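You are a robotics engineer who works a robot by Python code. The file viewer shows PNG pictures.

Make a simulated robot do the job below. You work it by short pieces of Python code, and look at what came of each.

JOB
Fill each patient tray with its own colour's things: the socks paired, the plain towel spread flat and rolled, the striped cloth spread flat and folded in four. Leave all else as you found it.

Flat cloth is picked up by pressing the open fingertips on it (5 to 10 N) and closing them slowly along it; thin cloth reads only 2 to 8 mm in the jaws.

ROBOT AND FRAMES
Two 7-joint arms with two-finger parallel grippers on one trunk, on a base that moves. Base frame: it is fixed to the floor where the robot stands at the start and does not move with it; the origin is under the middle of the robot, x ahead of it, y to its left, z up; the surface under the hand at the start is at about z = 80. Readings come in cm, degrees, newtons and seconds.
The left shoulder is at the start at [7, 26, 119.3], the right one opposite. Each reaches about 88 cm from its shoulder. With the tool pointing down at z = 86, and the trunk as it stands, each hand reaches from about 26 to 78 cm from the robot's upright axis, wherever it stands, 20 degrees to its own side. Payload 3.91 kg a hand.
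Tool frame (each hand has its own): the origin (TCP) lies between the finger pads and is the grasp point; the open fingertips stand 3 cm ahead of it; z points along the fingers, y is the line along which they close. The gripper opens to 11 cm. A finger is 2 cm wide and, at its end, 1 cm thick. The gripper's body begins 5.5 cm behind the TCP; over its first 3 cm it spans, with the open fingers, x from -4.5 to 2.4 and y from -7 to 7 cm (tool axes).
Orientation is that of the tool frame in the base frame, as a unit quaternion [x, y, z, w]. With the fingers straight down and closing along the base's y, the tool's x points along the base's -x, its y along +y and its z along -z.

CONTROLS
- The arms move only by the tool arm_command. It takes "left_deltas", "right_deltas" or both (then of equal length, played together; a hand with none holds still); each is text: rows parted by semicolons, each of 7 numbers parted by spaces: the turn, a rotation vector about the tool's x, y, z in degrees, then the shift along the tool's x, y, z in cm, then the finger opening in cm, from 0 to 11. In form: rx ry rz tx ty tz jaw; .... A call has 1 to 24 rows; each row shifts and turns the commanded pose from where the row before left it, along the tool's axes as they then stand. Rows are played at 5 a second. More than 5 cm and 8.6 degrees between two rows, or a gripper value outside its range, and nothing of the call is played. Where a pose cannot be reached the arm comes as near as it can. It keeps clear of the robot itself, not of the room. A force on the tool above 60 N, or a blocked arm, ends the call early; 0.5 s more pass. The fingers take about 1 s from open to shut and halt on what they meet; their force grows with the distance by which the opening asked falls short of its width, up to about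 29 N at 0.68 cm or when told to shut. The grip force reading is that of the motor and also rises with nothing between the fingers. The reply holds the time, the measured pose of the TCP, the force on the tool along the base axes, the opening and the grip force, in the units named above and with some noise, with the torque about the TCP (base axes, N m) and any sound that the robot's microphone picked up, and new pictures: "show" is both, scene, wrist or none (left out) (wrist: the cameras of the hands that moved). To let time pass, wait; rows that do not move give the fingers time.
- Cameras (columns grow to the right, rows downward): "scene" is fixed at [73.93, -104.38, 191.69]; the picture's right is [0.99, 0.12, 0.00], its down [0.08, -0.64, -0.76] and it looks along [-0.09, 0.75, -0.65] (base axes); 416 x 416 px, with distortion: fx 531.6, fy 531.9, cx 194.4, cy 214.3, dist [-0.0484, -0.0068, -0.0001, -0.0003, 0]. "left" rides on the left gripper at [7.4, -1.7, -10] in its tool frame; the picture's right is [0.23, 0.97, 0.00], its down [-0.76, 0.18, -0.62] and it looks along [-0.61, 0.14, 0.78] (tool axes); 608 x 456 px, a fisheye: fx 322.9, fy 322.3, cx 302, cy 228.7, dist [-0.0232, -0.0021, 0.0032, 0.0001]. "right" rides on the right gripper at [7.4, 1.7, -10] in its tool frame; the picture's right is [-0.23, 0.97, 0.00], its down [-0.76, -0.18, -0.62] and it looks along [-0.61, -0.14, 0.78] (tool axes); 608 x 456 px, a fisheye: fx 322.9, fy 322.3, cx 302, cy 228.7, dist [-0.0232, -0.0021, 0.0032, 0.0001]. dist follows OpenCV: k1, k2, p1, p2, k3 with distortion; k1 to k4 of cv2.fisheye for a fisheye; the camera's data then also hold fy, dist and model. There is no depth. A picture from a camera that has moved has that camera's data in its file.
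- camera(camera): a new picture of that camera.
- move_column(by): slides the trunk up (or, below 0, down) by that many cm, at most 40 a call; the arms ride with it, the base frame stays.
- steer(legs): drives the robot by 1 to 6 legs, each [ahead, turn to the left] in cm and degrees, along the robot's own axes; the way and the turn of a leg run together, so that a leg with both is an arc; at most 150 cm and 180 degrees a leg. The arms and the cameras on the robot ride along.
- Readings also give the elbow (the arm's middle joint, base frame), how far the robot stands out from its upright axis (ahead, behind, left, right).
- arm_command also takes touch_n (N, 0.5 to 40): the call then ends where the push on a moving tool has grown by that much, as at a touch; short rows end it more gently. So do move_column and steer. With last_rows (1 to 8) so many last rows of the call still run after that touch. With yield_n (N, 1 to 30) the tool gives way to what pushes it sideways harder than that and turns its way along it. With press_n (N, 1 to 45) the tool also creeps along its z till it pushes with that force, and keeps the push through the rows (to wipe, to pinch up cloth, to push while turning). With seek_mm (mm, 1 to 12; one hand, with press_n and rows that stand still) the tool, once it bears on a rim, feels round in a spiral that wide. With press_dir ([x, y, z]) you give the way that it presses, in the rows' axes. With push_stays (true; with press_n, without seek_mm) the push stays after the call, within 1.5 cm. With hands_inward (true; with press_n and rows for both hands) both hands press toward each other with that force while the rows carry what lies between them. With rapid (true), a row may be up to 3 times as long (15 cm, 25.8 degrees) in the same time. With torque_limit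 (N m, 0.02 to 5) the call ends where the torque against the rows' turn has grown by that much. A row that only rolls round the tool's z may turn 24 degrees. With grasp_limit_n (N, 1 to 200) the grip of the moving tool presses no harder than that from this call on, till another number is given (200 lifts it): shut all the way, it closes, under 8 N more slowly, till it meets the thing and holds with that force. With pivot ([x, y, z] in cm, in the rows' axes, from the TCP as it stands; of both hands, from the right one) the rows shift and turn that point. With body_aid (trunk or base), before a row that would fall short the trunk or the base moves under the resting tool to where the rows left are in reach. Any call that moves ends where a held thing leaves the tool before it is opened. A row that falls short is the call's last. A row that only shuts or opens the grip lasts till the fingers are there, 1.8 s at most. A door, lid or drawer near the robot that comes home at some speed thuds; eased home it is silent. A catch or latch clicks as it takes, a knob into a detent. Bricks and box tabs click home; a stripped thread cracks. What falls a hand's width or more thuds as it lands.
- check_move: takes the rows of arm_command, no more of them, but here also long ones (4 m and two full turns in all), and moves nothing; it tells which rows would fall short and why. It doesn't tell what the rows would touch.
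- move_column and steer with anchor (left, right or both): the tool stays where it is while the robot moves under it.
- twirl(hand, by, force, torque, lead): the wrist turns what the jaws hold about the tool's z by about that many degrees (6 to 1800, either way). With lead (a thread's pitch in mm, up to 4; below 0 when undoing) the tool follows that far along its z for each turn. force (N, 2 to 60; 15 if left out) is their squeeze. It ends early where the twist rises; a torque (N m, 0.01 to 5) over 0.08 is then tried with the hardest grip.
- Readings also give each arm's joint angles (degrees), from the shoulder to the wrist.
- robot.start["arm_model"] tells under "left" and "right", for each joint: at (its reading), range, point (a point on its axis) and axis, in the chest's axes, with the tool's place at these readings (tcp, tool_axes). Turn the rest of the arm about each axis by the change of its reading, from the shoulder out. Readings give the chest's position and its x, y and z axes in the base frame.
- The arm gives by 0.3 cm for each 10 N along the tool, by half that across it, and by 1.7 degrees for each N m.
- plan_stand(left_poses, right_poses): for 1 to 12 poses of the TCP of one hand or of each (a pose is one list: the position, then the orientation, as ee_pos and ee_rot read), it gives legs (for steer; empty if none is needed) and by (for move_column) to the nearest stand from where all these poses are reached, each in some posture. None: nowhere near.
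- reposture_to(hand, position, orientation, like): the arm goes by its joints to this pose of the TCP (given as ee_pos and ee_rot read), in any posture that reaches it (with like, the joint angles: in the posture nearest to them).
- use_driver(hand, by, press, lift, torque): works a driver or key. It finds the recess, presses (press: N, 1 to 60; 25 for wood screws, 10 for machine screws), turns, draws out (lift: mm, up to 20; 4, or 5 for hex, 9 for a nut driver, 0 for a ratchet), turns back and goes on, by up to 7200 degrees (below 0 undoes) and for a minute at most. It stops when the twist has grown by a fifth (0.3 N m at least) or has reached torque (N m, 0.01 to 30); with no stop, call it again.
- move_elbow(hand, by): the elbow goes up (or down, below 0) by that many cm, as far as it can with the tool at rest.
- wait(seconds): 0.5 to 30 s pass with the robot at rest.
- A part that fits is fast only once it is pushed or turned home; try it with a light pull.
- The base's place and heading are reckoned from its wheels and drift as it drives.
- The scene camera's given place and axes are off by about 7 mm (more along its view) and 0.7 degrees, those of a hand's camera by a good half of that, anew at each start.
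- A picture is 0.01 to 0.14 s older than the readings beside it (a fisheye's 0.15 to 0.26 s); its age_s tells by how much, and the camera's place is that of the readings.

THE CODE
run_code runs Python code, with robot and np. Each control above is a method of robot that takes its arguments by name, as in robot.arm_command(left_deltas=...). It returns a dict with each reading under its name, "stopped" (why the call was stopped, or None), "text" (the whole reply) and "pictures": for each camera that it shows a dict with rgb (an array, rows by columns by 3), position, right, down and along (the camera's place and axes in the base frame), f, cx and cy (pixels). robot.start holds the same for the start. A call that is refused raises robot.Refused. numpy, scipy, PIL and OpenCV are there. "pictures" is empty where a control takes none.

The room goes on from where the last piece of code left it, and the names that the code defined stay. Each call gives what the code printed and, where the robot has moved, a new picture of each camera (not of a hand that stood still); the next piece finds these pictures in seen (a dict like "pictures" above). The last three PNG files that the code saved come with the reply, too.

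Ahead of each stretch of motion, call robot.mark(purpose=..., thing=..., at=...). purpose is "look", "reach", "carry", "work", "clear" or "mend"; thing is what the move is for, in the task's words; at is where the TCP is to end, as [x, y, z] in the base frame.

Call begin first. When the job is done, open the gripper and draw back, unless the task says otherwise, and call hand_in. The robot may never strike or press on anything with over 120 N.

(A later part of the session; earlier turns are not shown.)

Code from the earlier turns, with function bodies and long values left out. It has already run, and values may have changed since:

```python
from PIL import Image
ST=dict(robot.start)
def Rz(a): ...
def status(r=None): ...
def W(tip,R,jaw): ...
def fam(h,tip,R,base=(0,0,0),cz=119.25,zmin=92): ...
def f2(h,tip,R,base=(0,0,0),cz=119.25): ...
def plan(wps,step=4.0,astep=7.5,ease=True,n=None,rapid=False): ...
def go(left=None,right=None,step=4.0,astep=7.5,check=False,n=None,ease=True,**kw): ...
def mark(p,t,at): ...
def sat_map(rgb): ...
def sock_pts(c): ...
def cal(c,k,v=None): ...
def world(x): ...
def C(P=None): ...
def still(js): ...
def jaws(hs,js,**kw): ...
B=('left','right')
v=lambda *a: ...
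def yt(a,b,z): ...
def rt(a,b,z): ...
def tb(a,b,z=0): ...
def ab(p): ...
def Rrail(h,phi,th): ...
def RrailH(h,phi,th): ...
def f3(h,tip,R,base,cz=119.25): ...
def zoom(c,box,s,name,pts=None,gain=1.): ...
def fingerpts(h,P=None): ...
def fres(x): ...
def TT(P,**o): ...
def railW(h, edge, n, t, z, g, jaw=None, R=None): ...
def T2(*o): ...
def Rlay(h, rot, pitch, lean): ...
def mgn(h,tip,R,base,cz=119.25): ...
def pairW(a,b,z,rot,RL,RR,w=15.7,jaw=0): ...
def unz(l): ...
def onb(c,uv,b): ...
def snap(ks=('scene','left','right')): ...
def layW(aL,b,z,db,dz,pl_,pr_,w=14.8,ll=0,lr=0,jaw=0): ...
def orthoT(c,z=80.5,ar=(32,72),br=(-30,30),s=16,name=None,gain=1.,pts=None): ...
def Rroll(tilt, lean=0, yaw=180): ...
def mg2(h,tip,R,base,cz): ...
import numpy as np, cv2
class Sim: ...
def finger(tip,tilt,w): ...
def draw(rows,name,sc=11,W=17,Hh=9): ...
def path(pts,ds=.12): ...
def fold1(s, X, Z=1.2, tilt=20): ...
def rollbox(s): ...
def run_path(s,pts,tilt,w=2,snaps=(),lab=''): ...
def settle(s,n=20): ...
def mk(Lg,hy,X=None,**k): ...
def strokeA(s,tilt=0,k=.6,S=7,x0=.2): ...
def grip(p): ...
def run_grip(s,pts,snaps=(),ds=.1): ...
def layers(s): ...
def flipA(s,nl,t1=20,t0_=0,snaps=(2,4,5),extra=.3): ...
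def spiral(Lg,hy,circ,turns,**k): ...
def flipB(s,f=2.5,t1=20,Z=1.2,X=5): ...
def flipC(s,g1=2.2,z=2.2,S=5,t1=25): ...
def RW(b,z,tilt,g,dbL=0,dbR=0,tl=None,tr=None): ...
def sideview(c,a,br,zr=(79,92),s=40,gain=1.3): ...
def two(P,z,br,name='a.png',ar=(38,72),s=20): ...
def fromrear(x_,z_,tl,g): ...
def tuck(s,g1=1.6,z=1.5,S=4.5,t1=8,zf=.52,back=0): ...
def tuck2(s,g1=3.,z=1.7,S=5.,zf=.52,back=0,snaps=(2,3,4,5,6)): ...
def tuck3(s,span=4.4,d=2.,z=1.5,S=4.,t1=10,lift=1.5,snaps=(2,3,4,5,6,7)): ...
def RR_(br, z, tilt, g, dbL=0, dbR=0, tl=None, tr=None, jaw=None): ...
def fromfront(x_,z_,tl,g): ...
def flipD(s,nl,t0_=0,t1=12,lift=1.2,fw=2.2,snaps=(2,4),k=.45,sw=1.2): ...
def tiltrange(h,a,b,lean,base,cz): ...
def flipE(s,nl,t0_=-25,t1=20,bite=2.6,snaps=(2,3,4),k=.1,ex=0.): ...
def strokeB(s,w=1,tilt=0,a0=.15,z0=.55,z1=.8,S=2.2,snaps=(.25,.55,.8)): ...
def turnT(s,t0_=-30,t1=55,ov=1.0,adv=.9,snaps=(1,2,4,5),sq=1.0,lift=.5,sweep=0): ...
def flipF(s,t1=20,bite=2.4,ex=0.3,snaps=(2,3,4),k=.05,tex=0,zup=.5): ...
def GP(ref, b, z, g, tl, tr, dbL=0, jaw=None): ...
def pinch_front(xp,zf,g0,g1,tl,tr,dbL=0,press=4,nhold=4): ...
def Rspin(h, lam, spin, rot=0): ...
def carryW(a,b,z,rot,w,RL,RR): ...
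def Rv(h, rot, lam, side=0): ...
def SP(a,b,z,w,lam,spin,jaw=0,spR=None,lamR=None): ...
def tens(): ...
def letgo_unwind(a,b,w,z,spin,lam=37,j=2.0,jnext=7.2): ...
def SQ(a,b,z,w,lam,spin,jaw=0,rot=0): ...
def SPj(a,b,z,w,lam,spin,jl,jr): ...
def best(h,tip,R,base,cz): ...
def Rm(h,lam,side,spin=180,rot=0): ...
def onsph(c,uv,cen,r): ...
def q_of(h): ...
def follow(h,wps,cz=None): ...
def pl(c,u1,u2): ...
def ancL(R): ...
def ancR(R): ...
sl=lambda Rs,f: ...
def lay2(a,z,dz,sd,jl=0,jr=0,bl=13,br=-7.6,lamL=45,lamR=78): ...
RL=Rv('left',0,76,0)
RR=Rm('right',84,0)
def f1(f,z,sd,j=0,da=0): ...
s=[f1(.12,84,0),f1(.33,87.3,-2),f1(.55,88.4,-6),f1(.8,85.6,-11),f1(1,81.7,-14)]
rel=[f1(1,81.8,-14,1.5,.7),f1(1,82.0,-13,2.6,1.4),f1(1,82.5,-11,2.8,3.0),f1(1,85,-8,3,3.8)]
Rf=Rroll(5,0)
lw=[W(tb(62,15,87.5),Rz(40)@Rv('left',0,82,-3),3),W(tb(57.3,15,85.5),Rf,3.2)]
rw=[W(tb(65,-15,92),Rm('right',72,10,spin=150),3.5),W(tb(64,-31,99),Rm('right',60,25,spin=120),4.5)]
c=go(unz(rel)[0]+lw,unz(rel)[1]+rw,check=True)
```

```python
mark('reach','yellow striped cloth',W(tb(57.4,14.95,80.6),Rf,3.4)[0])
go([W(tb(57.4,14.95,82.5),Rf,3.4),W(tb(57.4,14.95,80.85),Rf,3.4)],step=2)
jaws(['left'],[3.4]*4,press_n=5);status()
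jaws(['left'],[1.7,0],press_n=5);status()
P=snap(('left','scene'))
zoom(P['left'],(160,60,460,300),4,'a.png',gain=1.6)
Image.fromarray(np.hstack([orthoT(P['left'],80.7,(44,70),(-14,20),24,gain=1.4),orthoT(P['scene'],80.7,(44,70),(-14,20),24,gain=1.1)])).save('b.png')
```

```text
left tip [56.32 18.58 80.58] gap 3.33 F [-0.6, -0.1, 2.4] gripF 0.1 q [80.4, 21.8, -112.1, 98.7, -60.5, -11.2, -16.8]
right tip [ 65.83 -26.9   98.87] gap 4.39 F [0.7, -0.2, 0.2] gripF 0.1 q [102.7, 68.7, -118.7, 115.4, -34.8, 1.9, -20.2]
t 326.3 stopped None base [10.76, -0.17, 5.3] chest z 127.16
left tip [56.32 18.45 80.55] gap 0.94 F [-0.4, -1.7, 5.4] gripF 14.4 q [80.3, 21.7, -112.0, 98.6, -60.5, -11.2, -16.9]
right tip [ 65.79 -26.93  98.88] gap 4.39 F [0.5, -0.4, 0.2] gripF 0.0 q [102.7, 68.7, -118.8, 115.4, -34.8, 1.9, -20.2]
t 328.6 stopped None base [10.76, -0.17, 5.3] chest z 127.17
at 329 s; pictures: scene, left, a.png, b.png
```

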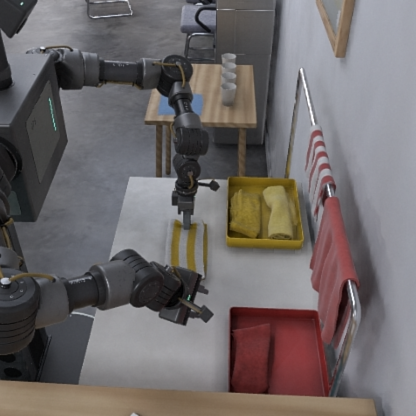

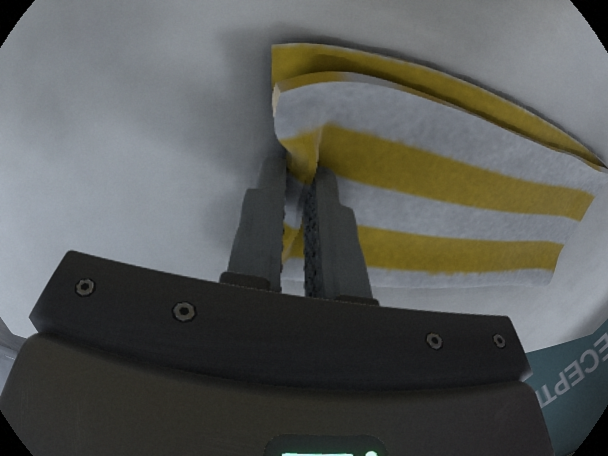

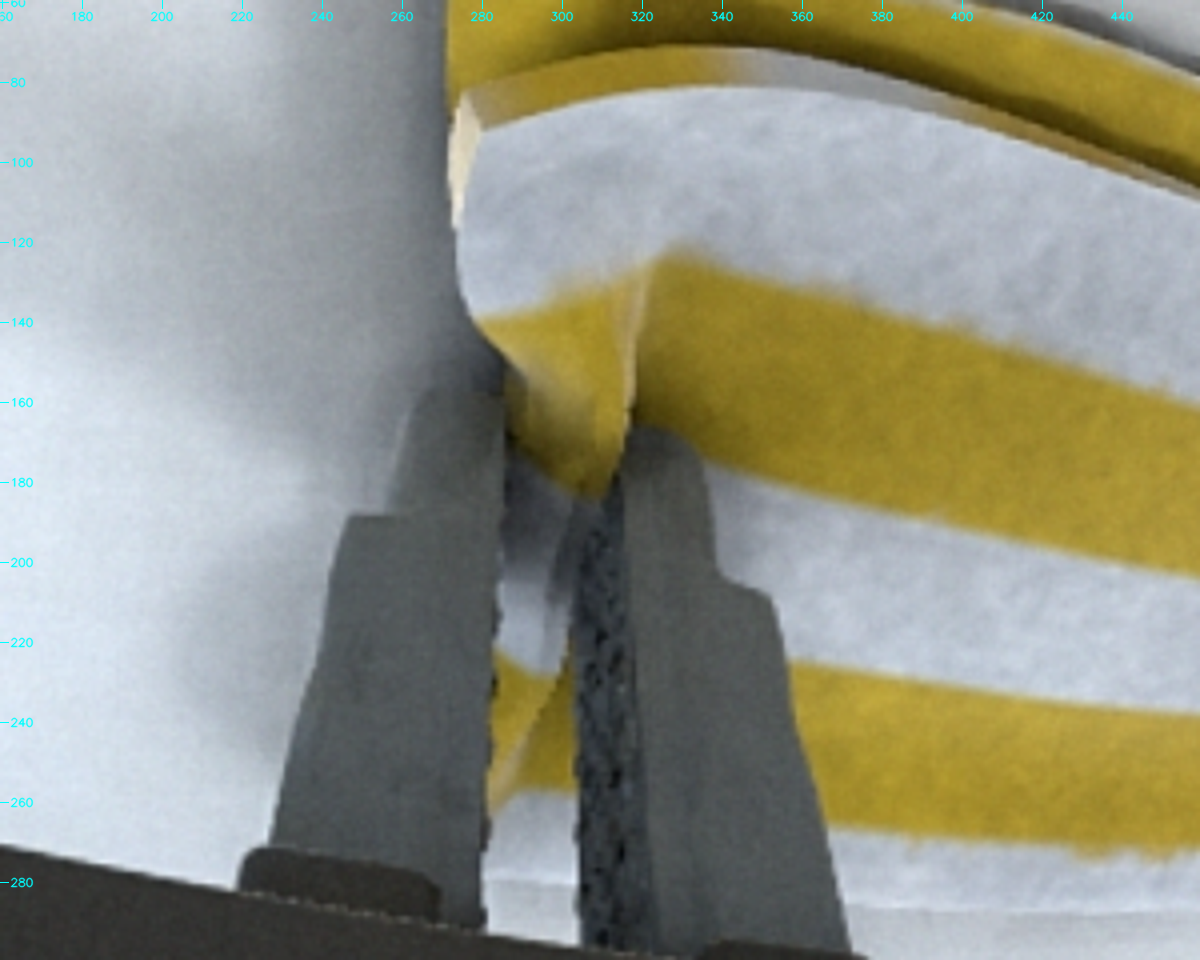

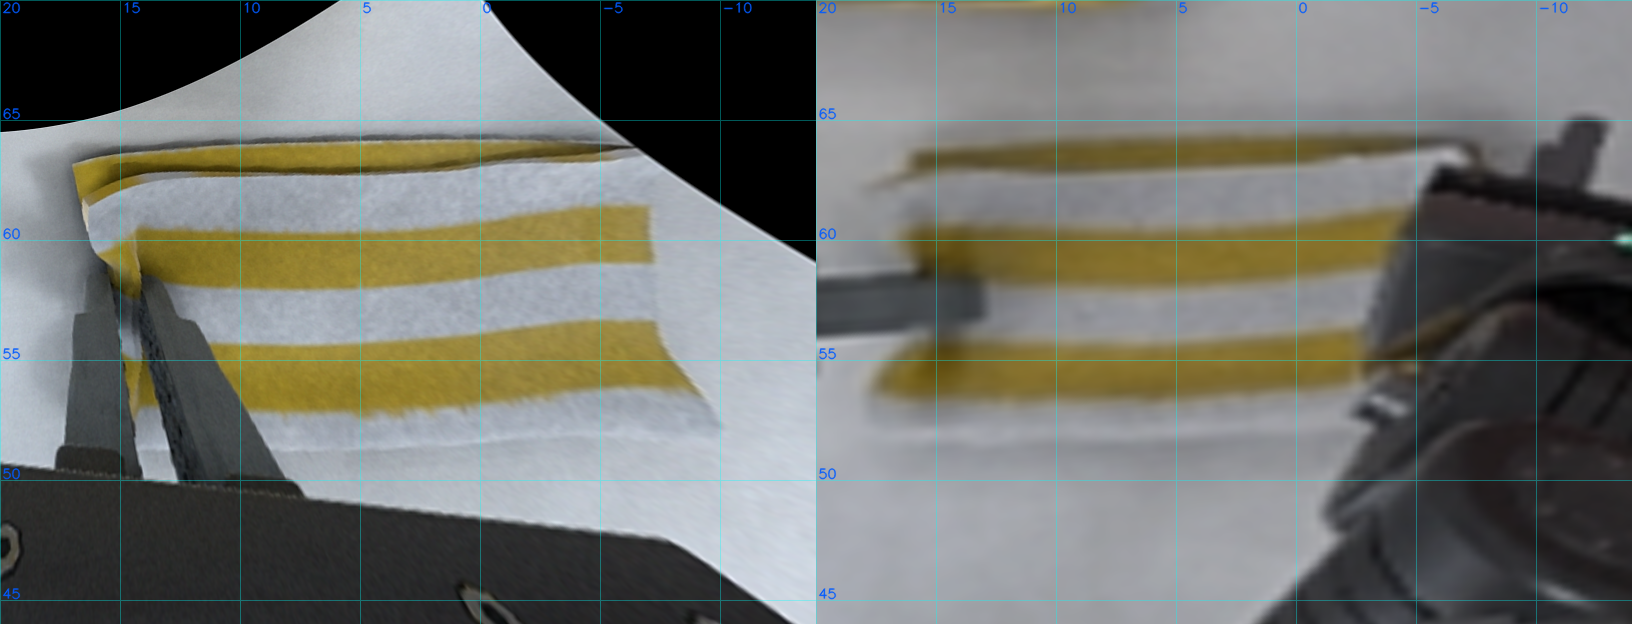

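```python
def f2(f,z,tl,j=0,db=0):return W(tb(57.4+.55*f,14.85-19.75*f+db,z),Rroll(tl,0),j)
s=[f2(.1,84,4),f2(.32,87.5,2),f2(.55,88.6,-2),f2(.8,86,-7),f2(1,82.1,-10)]
follow('left',s)
c=go(s+[f2(1,85,-8,3,-3.8)],check=True)
if 'every row' in c['text']:
    mark('work','yellow striped cloth',s[-1][0])
    go(s,step=2.6);status()
    P=snap()
    zoom(P['left'],(160,20,520,320),3,'a.png',gain=1.6)
    two(P,81,(-14,12),'b.png',ar=(46,70),s=24)
```

```text
left [  84   19 -110  101  -65   -9  -11] mg 18 elbow [ 53.  36. 122.]
left [  88   12 -108  100  -70   -5   -4] mg 13 elbow [ 54.  31. 125.]
left [  89    2 -108   93  -74   -2   -1] mg 9 elbow [ 55.  25. 126.]
left [  86  -10 -111   79  -76    0   -2] mg 7 elbow [ 54.  17. 124.]
left [  82  -21 -117   61  -75    3   -8] mg 2 elbow [ 51.  10. 121.]
9 rows; left hand would fall short: row 9 (row 9: joint 2, 5 at its end (1 is at the shoulder); short by 0.9 cm and 0.0 degrees; the last pose is in reach with the trunk moved by -5.0 cm; with body_aid the robot looks for a place from which the rows are in reach)
at 329 s; pictures: scene
```

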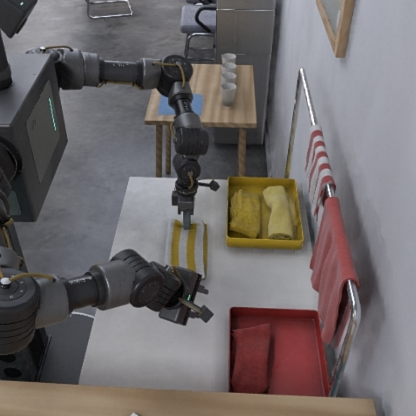

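```python
s=[f2(.1,84,4),f2(.32,87.5,3),f2(.55,88.6,1),f2(.8,86,-2),f2(1,82.1,-4)]
c=go(s+[f2(1,85,2,3,-3.8)],check=True)
if 'every row' in c['text']:
    mark('work','yellow striped cloth',s[-1][0])
    go(s,step=2.6);status()
    P=snap()
    zoom(P['left'],(100,20,460,320),3,'a.png',gain=1.6)
    two(P,81,(-14,12),'b.png',ar=(46,70),s=24)
```

```text
9 rows; every row is in reach
left tip [58.09 -1.09 81.93] gap 0.88 F [-0.7, 0.5, 3.0] gripF 12.3 q [82.6, -16.3, -116.4, 67.8, -69.2, 2.4, -5.6]
right tip [ 65.83 -26.91  98.87] gap 4.39 F [0.4, 0.0, 0.1] gripF 0.2 q [102.6, 68.7, -118.8, 115.4, -34.6, 1.8, -20.3]
t 331.2 stopped None base [10.76, -0.17, 5.3] chest z 127.27
at 331 s; pictures: scene, left, a.png, b.png
```

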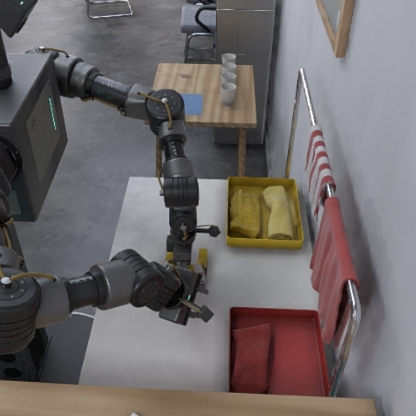

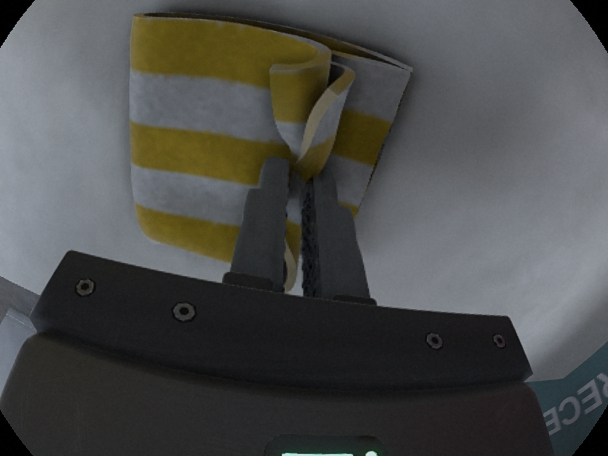

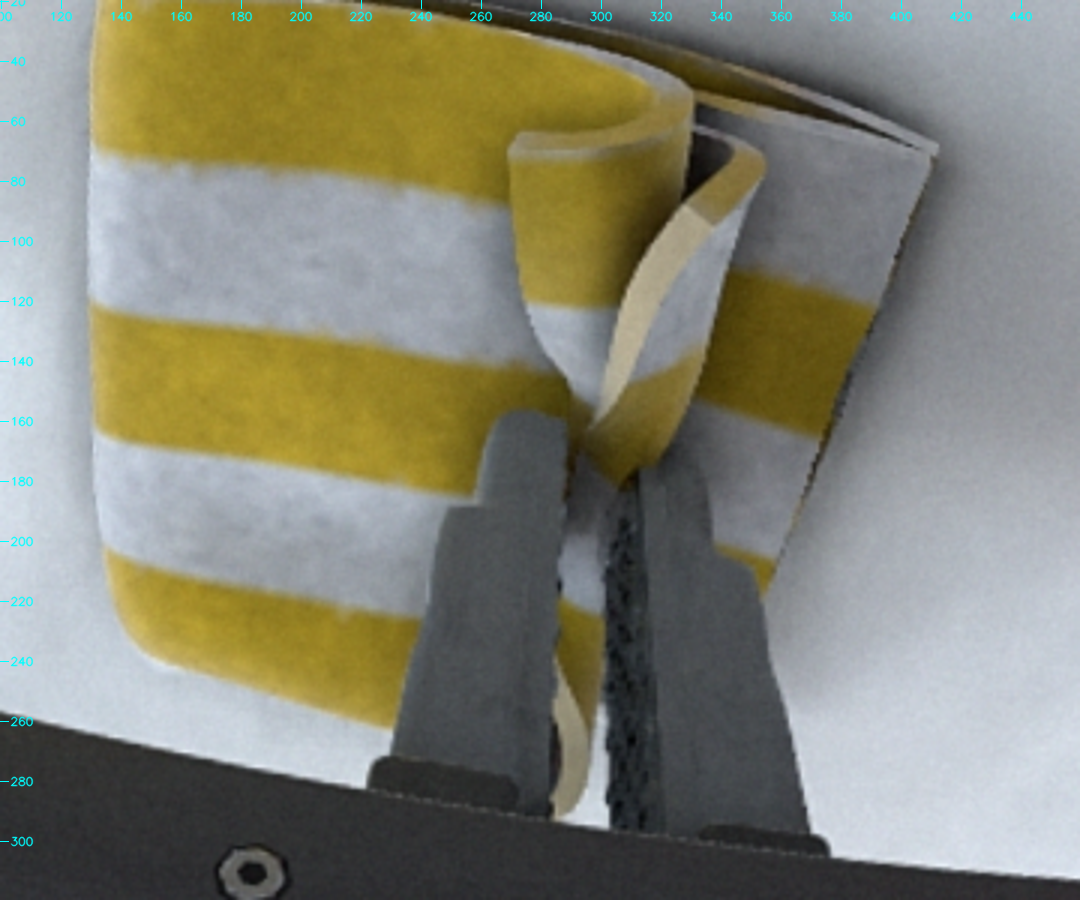

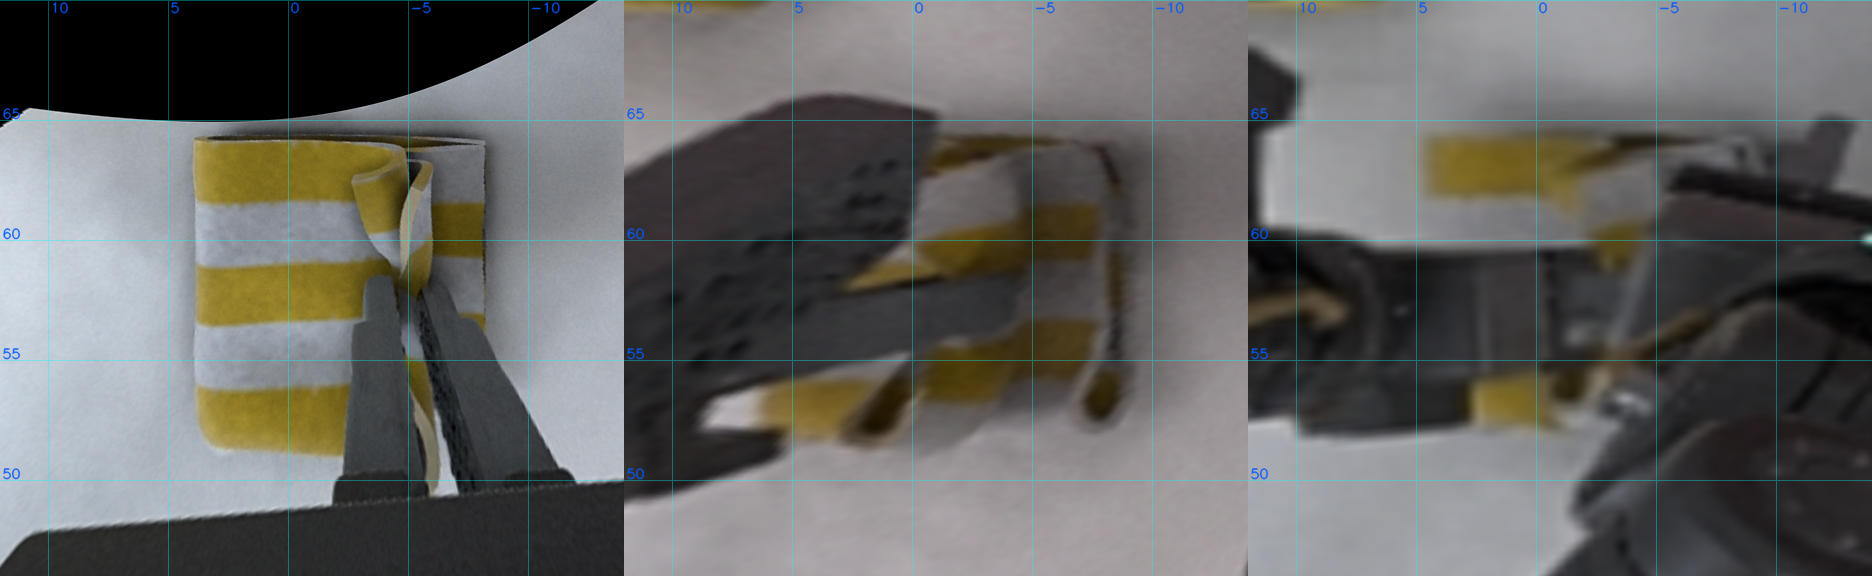

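```python
rel=[f2(1,82.3,-4,1.9,-.9),f2(1,82.5,-3,3.0,-1.7),f2(1,82.8,-1,3.2,-3.0),f2(1,83.3,1,3.4,-4.4)]
hov=[f2(1,85,2,3.6,-4.4),W(tb(58,-6.6,86),Rroll(0,0),4)]
c=go(rel+hov,check=True)
if 'every row' in c['text']:
    mark('clear','yellow striped cloth',hov[-1][0])
    go(rel,n=6,ease=False);go(hov,step=2);status()
    P=snap()
    zoom(P['left'],(100,20,460,320),3,'a.png',gain=1.6)
    two(P,81,(-14,12),'b.png',ar=(46,70),s=24)
```

```text
4 rows; every row is in reach
left tip [58.25 -2.81 85.93] gap 3.87 F [-0.7, -0.7, 1.0] gripF 0.0 q [86.1, -13.9, -111.1, 73.7, -69.7, 1.8, -2.8]
right tip [ 65.84 -26.93  98.85] gap 4.39 F [0.6, -0.4, 0.2] gripF 0.0 q [102.5, 68.7, -118.8, 115.4, -34.6, 1.8, -20.3]
t 334.2 stopped None base [10.76, -0.17, 5.3] chest z 127.26
at 334 s; pictures: scene, left, a.png, b.png
```

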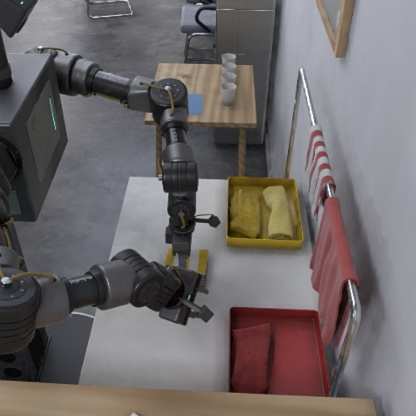

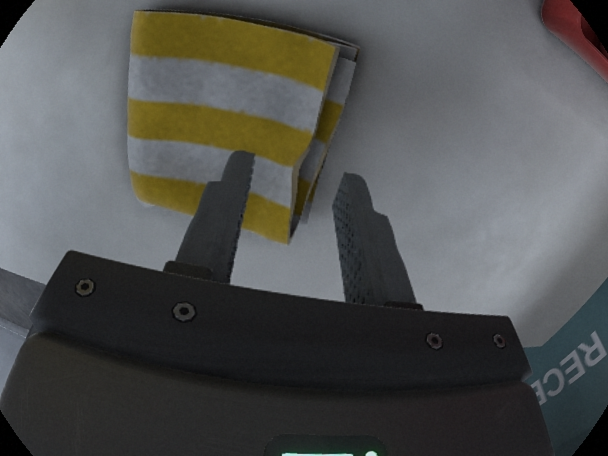

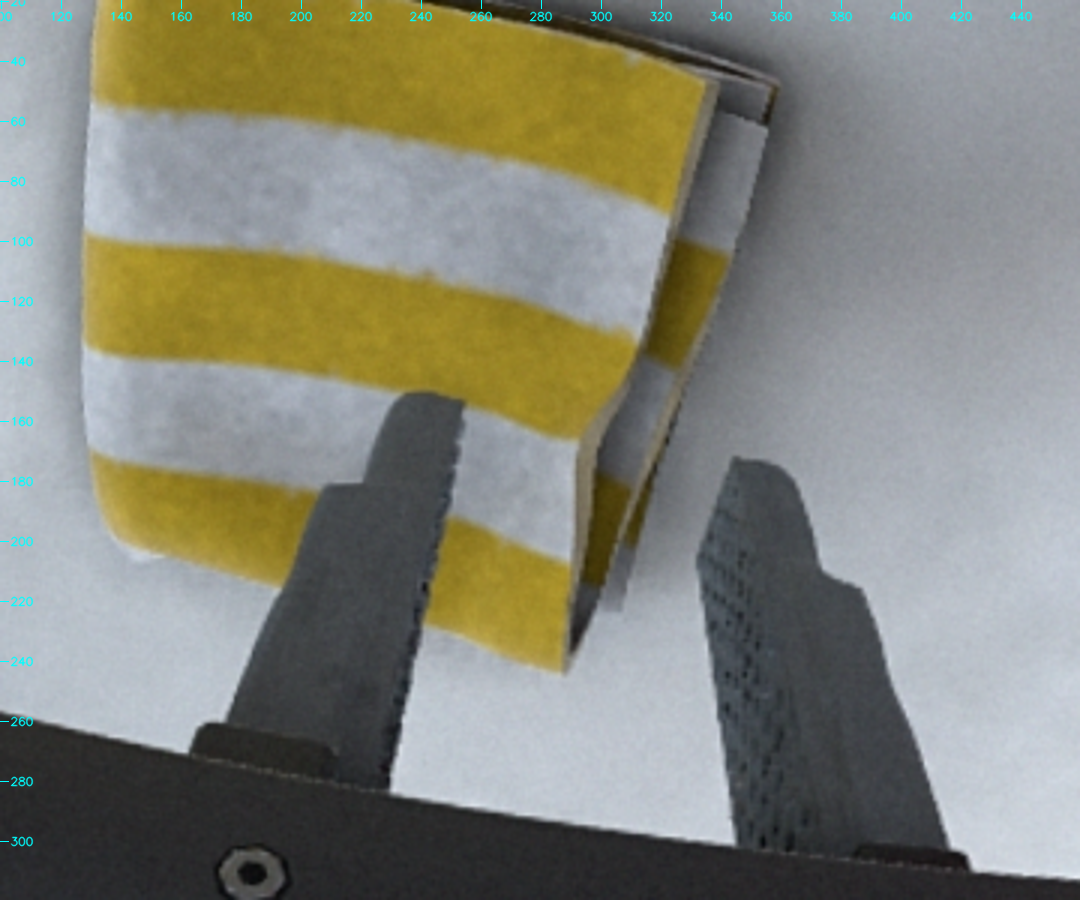

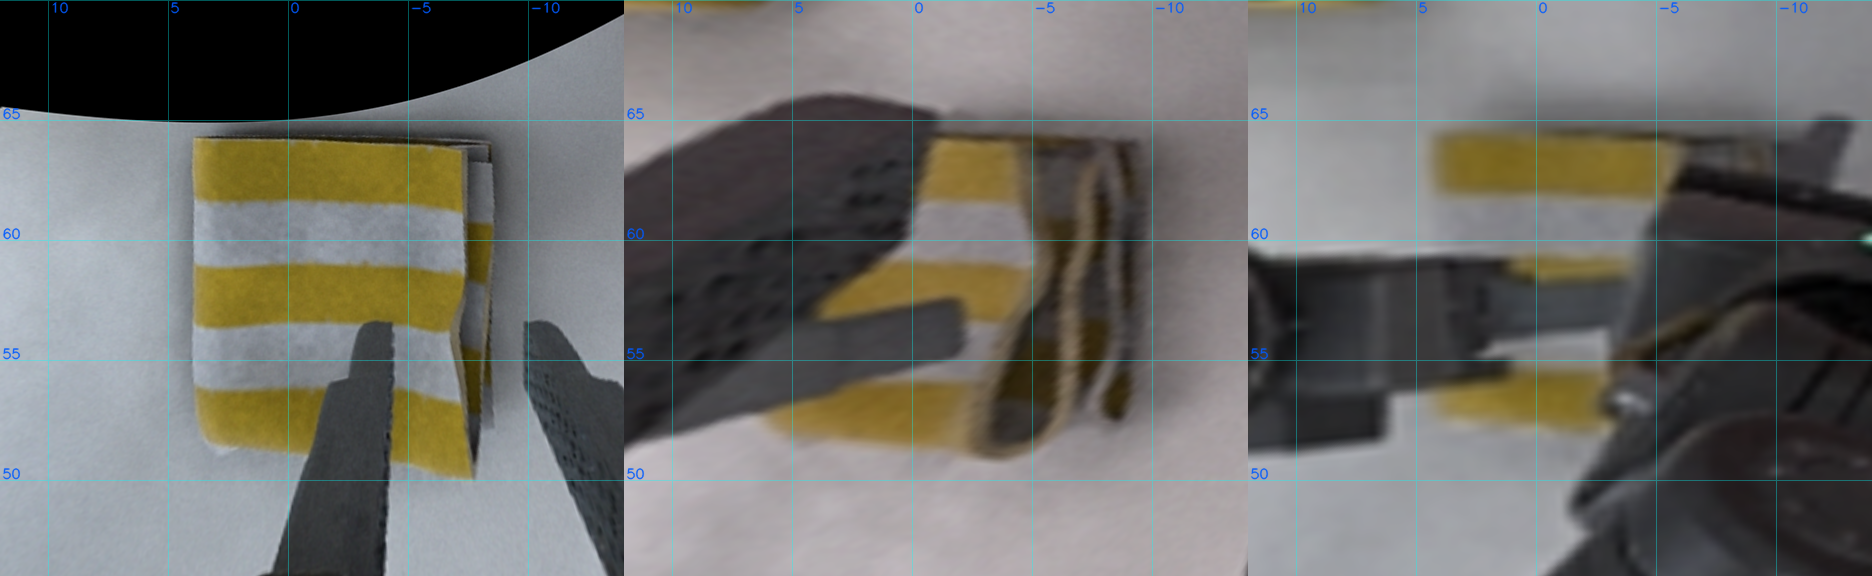

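```python
for tl in(-9,-7,-5):
    Rf=Rroll(tl,2)
    s=[W(tb(58.2,-6.7,83.5),Rf,4.4),W(tb(58.2,-6.7,81.2),Rf,4.4)]
    c=go(s+[W(tb(58.2,-6.7,80.5),Rf,4.4)],check=True)
    if 'every row' in c['text']:break
if 'every row' in c['text']:
    mark('reach','yellow striped cloth',s[-1][0])
    go(s,step=2);status()
    jaws(['left'],[4.4]*4,press_n=5);status()
    jaws(['left'],[2.8,0],press_n=5);status()
    P=snap(('left','right'))
    zoom(P['left'],(100,20,460,320),3,'a.png',gain=1.6)
    zoom(P['right'],(230,150,350,270),7,'b.png',gain=1.3)
```

```text
3 rows; every row is in reach
left tip [58.48 -2.95 81.26] gap 4.39 F [-0.8, -0.1, 1.8] gripF 0.5 q [80.4, -23.5, -117.4, 57.6, -73.8, 1.6, -8.1]
right tip [ 65.84 -26.93  98.88] gap 4.39 F [0.2, -0.1, 0.3] gripF 0.1 q [102.9, 68.8, -118.7, 115.5, -34.9, 1.9, -20.1]
t 335.5 stopped None base [10.76, -0.17, 5.3] chest z 127.06
left tip [58.47 -2.92 81.06] gap 4.38 F [-0.8, -0.8, 3.1] gripF 0.0 q [80.1, -23.5, -117.6, 57.4, -73.6, 1.5, -8.2]
right tip [ 65.82 -26.93  98.86] gap 4.39 F [0.2, 0.0, 0.3] gripF 0.0 q [102.8, 68.7, -118.7, 115.5, -34.9, 1.9, -20.1]
t 336.6 stopped None base [10.76, -0.17, 5.3] chest z 127.05
left tip [58.53 -2.85 81.11] gap 1.1 F [-0.8, 0.8, 6.6] gripF 10.5 q [80.2, -23.6, -117.7, 57.2, -73.8, 1.4, -8.1]
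right tip [ 65.8  -26.91  98.88] gap 4.39 F [0.2, -0.1, 0.1] gripF 0.1 q [102.8, 68.7, -118.7, 115.5, -34.9, 1.9, -20.1]
t 339.2 stopped None base [10.76, -0.17, 5.3] chest z 127.06
at 339 s; pictures: scene, left, a.png, b.png
```

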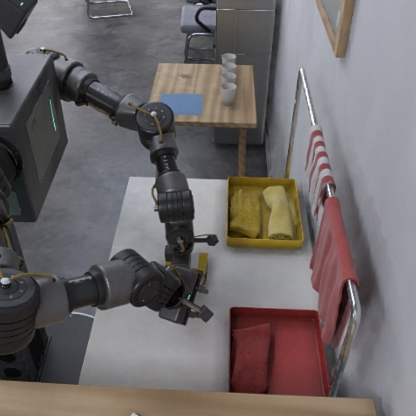

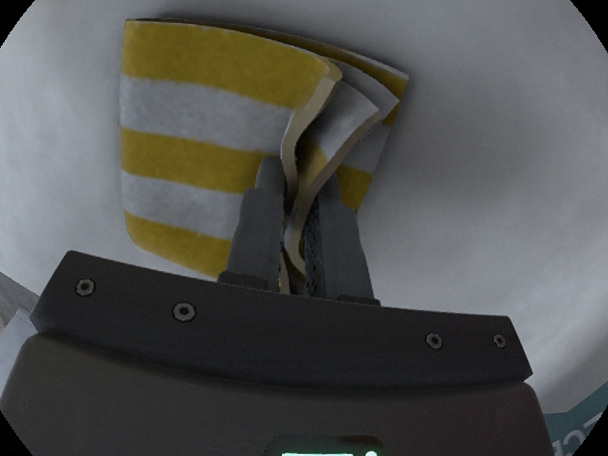

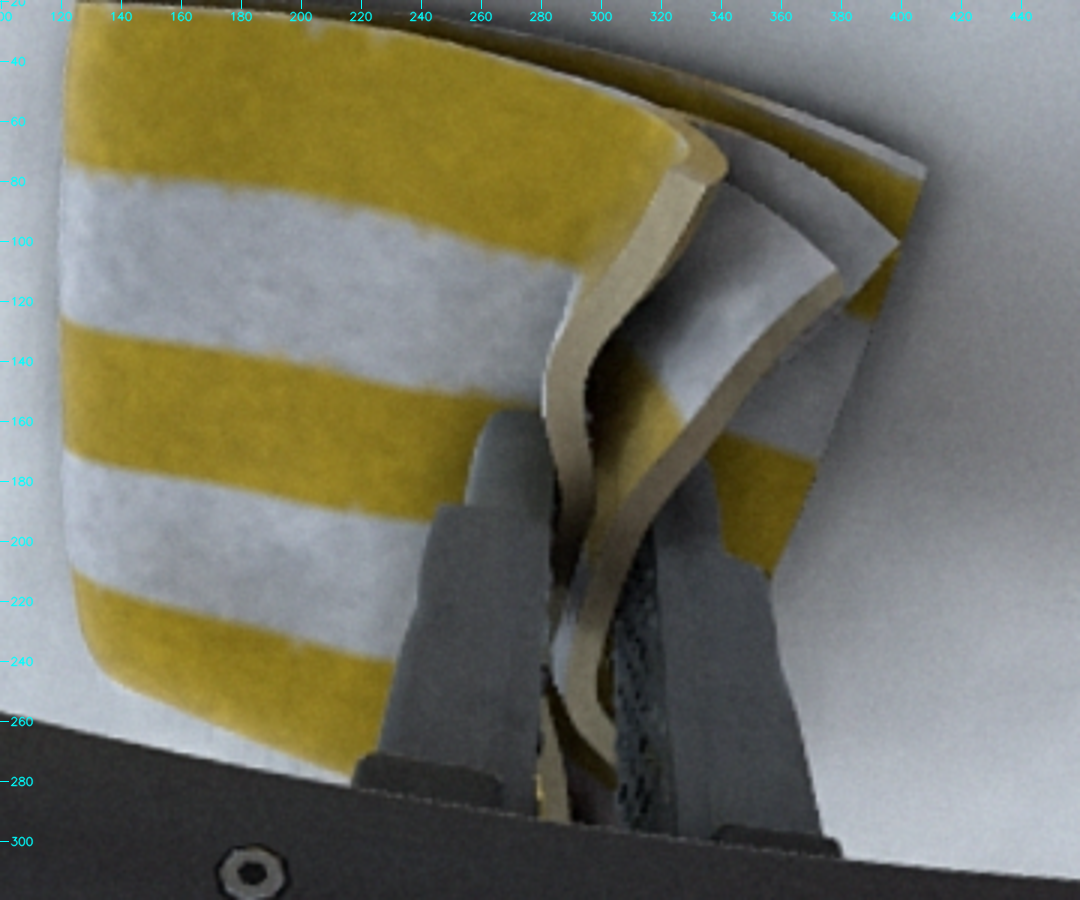

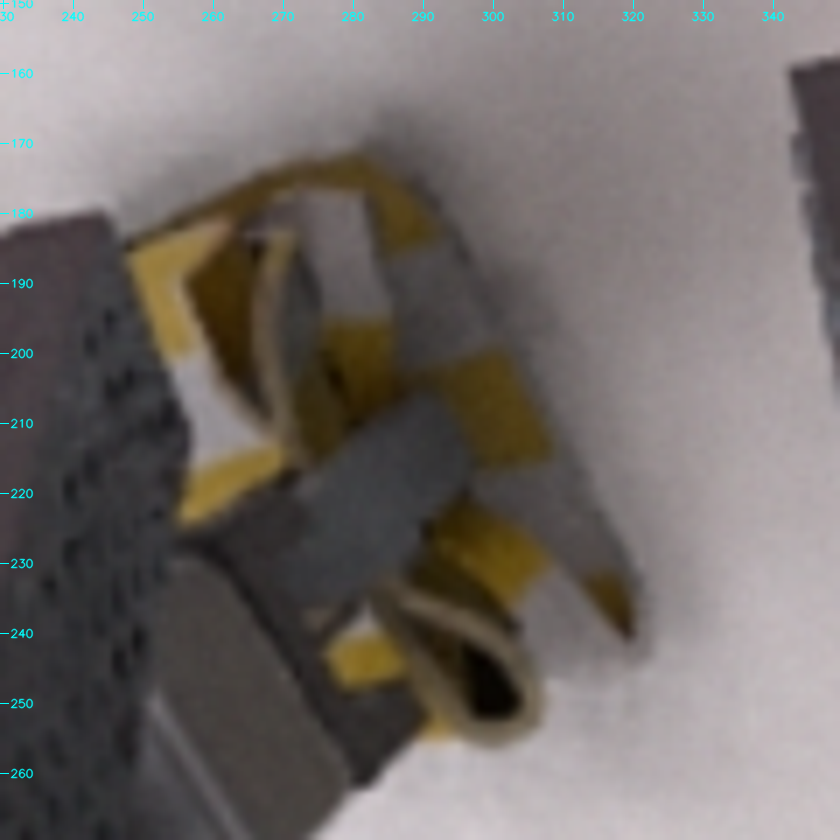

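```python
rel=[W(tb(58.2,-7.3,81.6),Rroll(-5,2),2.6),W(tb(58.2,-8.3,82.0),Rroll(-3,2),4.4),W(tb(58.2,-8.8,83.2),Rroll(0,2),4.6)]
Rf=Rroll(18,0)
hov=[W(tb(58.2,-8,86),Rroll(3,1),4.4),W(tb(58,3,86),Rf,4.2)]
c=go(rel+hov,check=True)
if 'every row' in c['text']:
    mark('mend','yellow striped cloth',hov[-1][0])
    go(rel,n=5,ease=False);go(hov,step=3);status()
    P=snap()
    zoom(P['left'],(180,20,540,320),3,'a.png',gain=1.6)
    two(P,81,(-14,12),'b.png',ar=(46,70),s=24)
```

```text
7 rows; every row is in reach
left tip [57.6   6.74 85.9 ] gap 4.36 F [-0.7, -1.0, 0.1] gripF 0.0 q [80.9, 15.8, -103.7, 98.5, -57.4, -7.5, -12.2]
right tip [ 65.84 -26.95  98.84] gap 4.39 F [0.7, 0.0, 0.0] gripF 0.0 q [102.8, 68.8, -118.7, 115.5, -34.9, 1.9, -20.1]
t 342.8 stopped None base [10.76, -0.17, 5.3] chest z 127.05
at 343 s; pictures: scene, left, a.png, b.png
```

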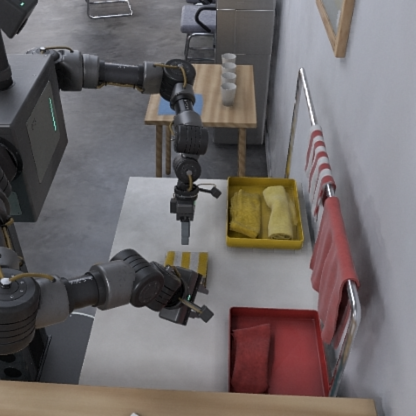

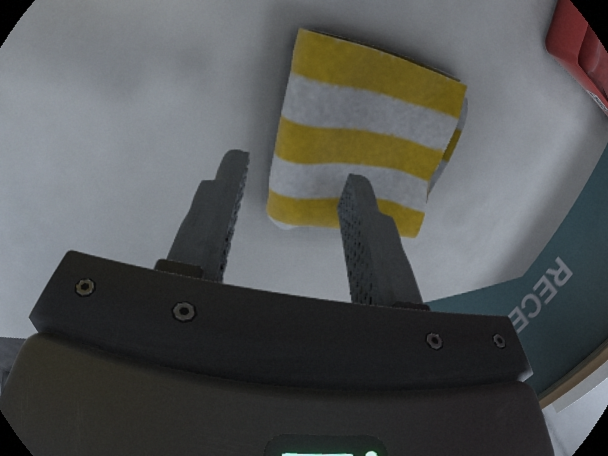

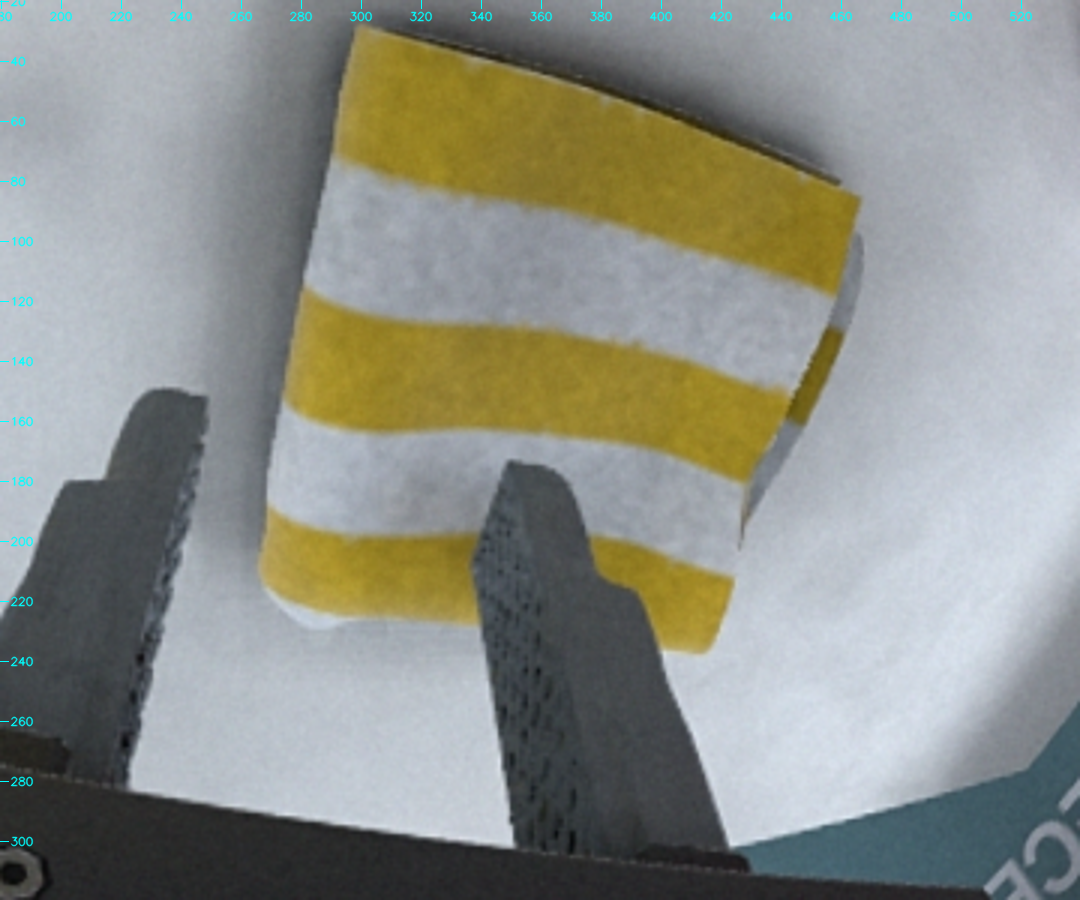

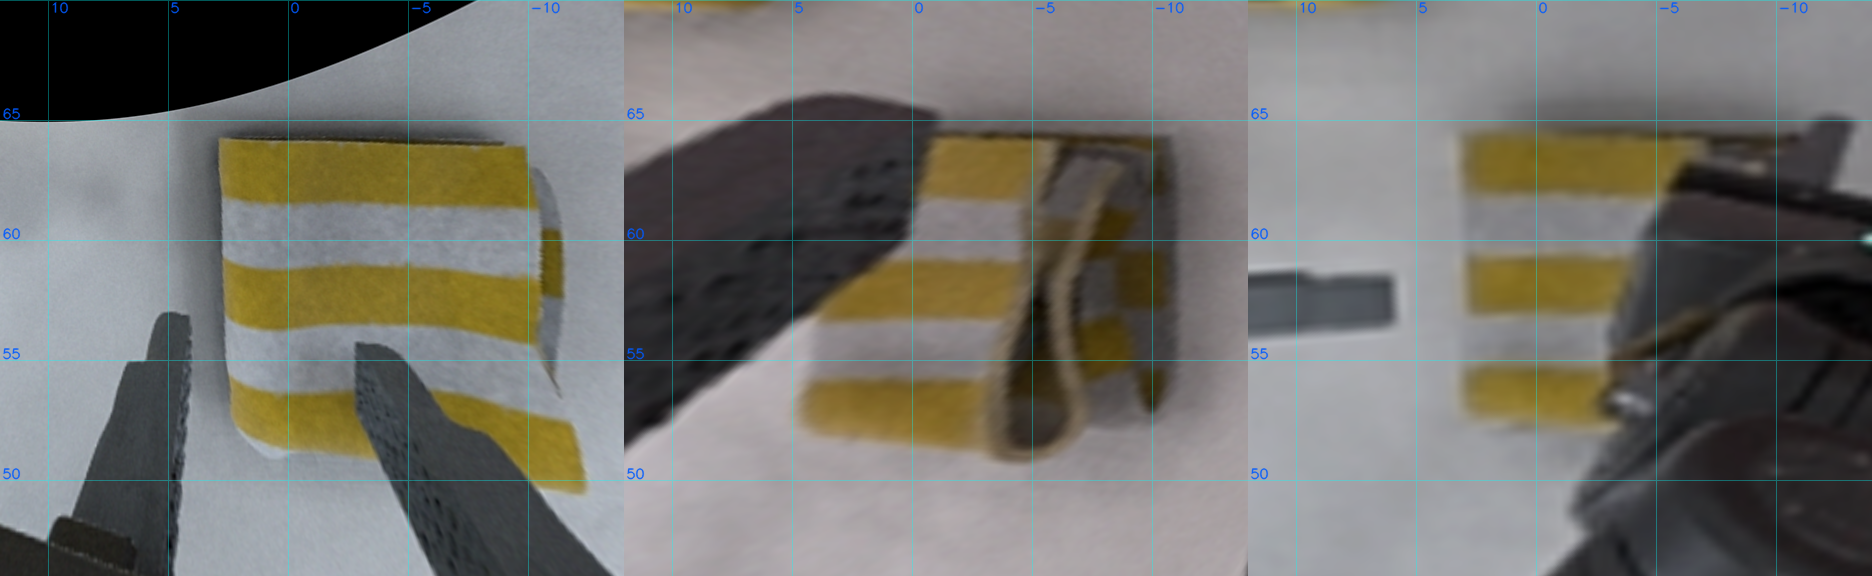

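```python
acc=np.mean([robot.camera(camera='right')['pictures']['right']['rgb'].astype(float) for i in range(5)],0)
Rr_=dict(P['right']);Rr_['rgb']=acc.astype(np.uint8)
im=zoom(Rr_,(235,160,345,270),9,None,gain=1.7)
Image.fromarray(im).rotate(-115,resample=Image.BICUBIC).save('b.png')
print(TT(P,left=(416,237),right=(296,252)),TT(P,left=(466,87),right=(257,183)))
```

```text
(array([53.24, -7.91, 84.38]), [0.34, 0.34]) (array([64.05, -7.03, 83.51]), [0.07, 0.07])
at 343 s; pictures: b.png
```

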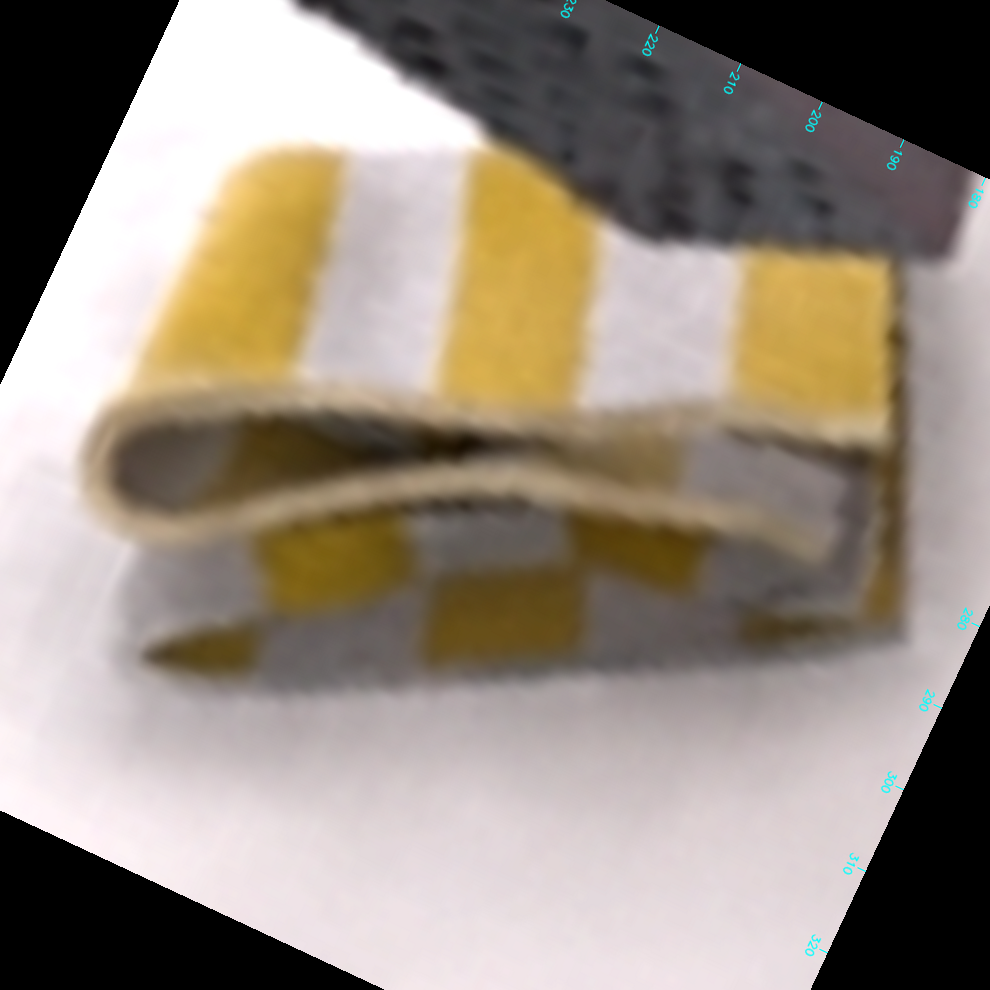

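```python
Rf=Rroll(14,0)
s=[W(tb(58,1.3,83.2),Rf,4.2),W(tb(58,1.3,81.15),Rf,4.2)]
mark('reach','yellow striped cloth',s[-1][0])
go(s,step=2);status()
jaws(['left'],[4.2]*4,press_n=5);status()
jaws(['left'],[2.6,0],press_n=5);status()
P=snap(('left','right'))
zoom(P['left'],(180,20,540,320),3,'a.png',gain=1.6)
zoom(P['right'],(220,150,350,280),7,'b.png',gain=1.3)
```

```text
left tip [57.88  5.02 81.23] gap 4.36 F [-0.7, -0.5, 1.0] gripF 0.0 q [78.0, 9.1, -107.8, 89.9, -56.3, -8.7, -13.5]
right tip [ 65.84 -26.94  98.85] gap 4.39 F [0.2, -0.2, 0.0] gripF 0.1 q [102.9, 68.8, -118.7, 115.5, -35.0, 1.9, -20.1]
t 344.1 stopped None base [10.76, -0.17, 5.3] chest z 127.02
left tip [57.85  5.03 80.93] gap 4.36 F [-0.5, -0.4, 2.0] gripF 0.1 q [77.7, 9.1, -107.9, 89.6, -56.1, -8.9, -13.8]
right tip [ 65.83 -26.9   98.87] gap 4.39 F [0.1, -0.1, 0.0] gripF 0.0 q [102.9, 68.8, -118.7, 115.5, -35.0, 2.0, -20.1]
t 345.4 stopped None base [10.76, -0.17, 5.3] chest z 127.02
left tip [57.91  4.96 81.14] gap 1.35 F [-1.0, -0.6, 7.1] gripF 8.1 q [77.8, 9.3, -107.7, 90.1, -55.9, -9.3, -13.8]
right tip [ 65.75 -26.9   98.89] gap 4.39 F [0.0, -0.2, 0.2] gripF 0.0 q [102.9, 68.8, -118.7, 115.5, -35.0, 1.9, -20.1]
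t 348.0 stopped None base [10.76, -0.17, 5.3] chest z 127.02
at 348 s; pictures: scene, left, a.png, b.png
```

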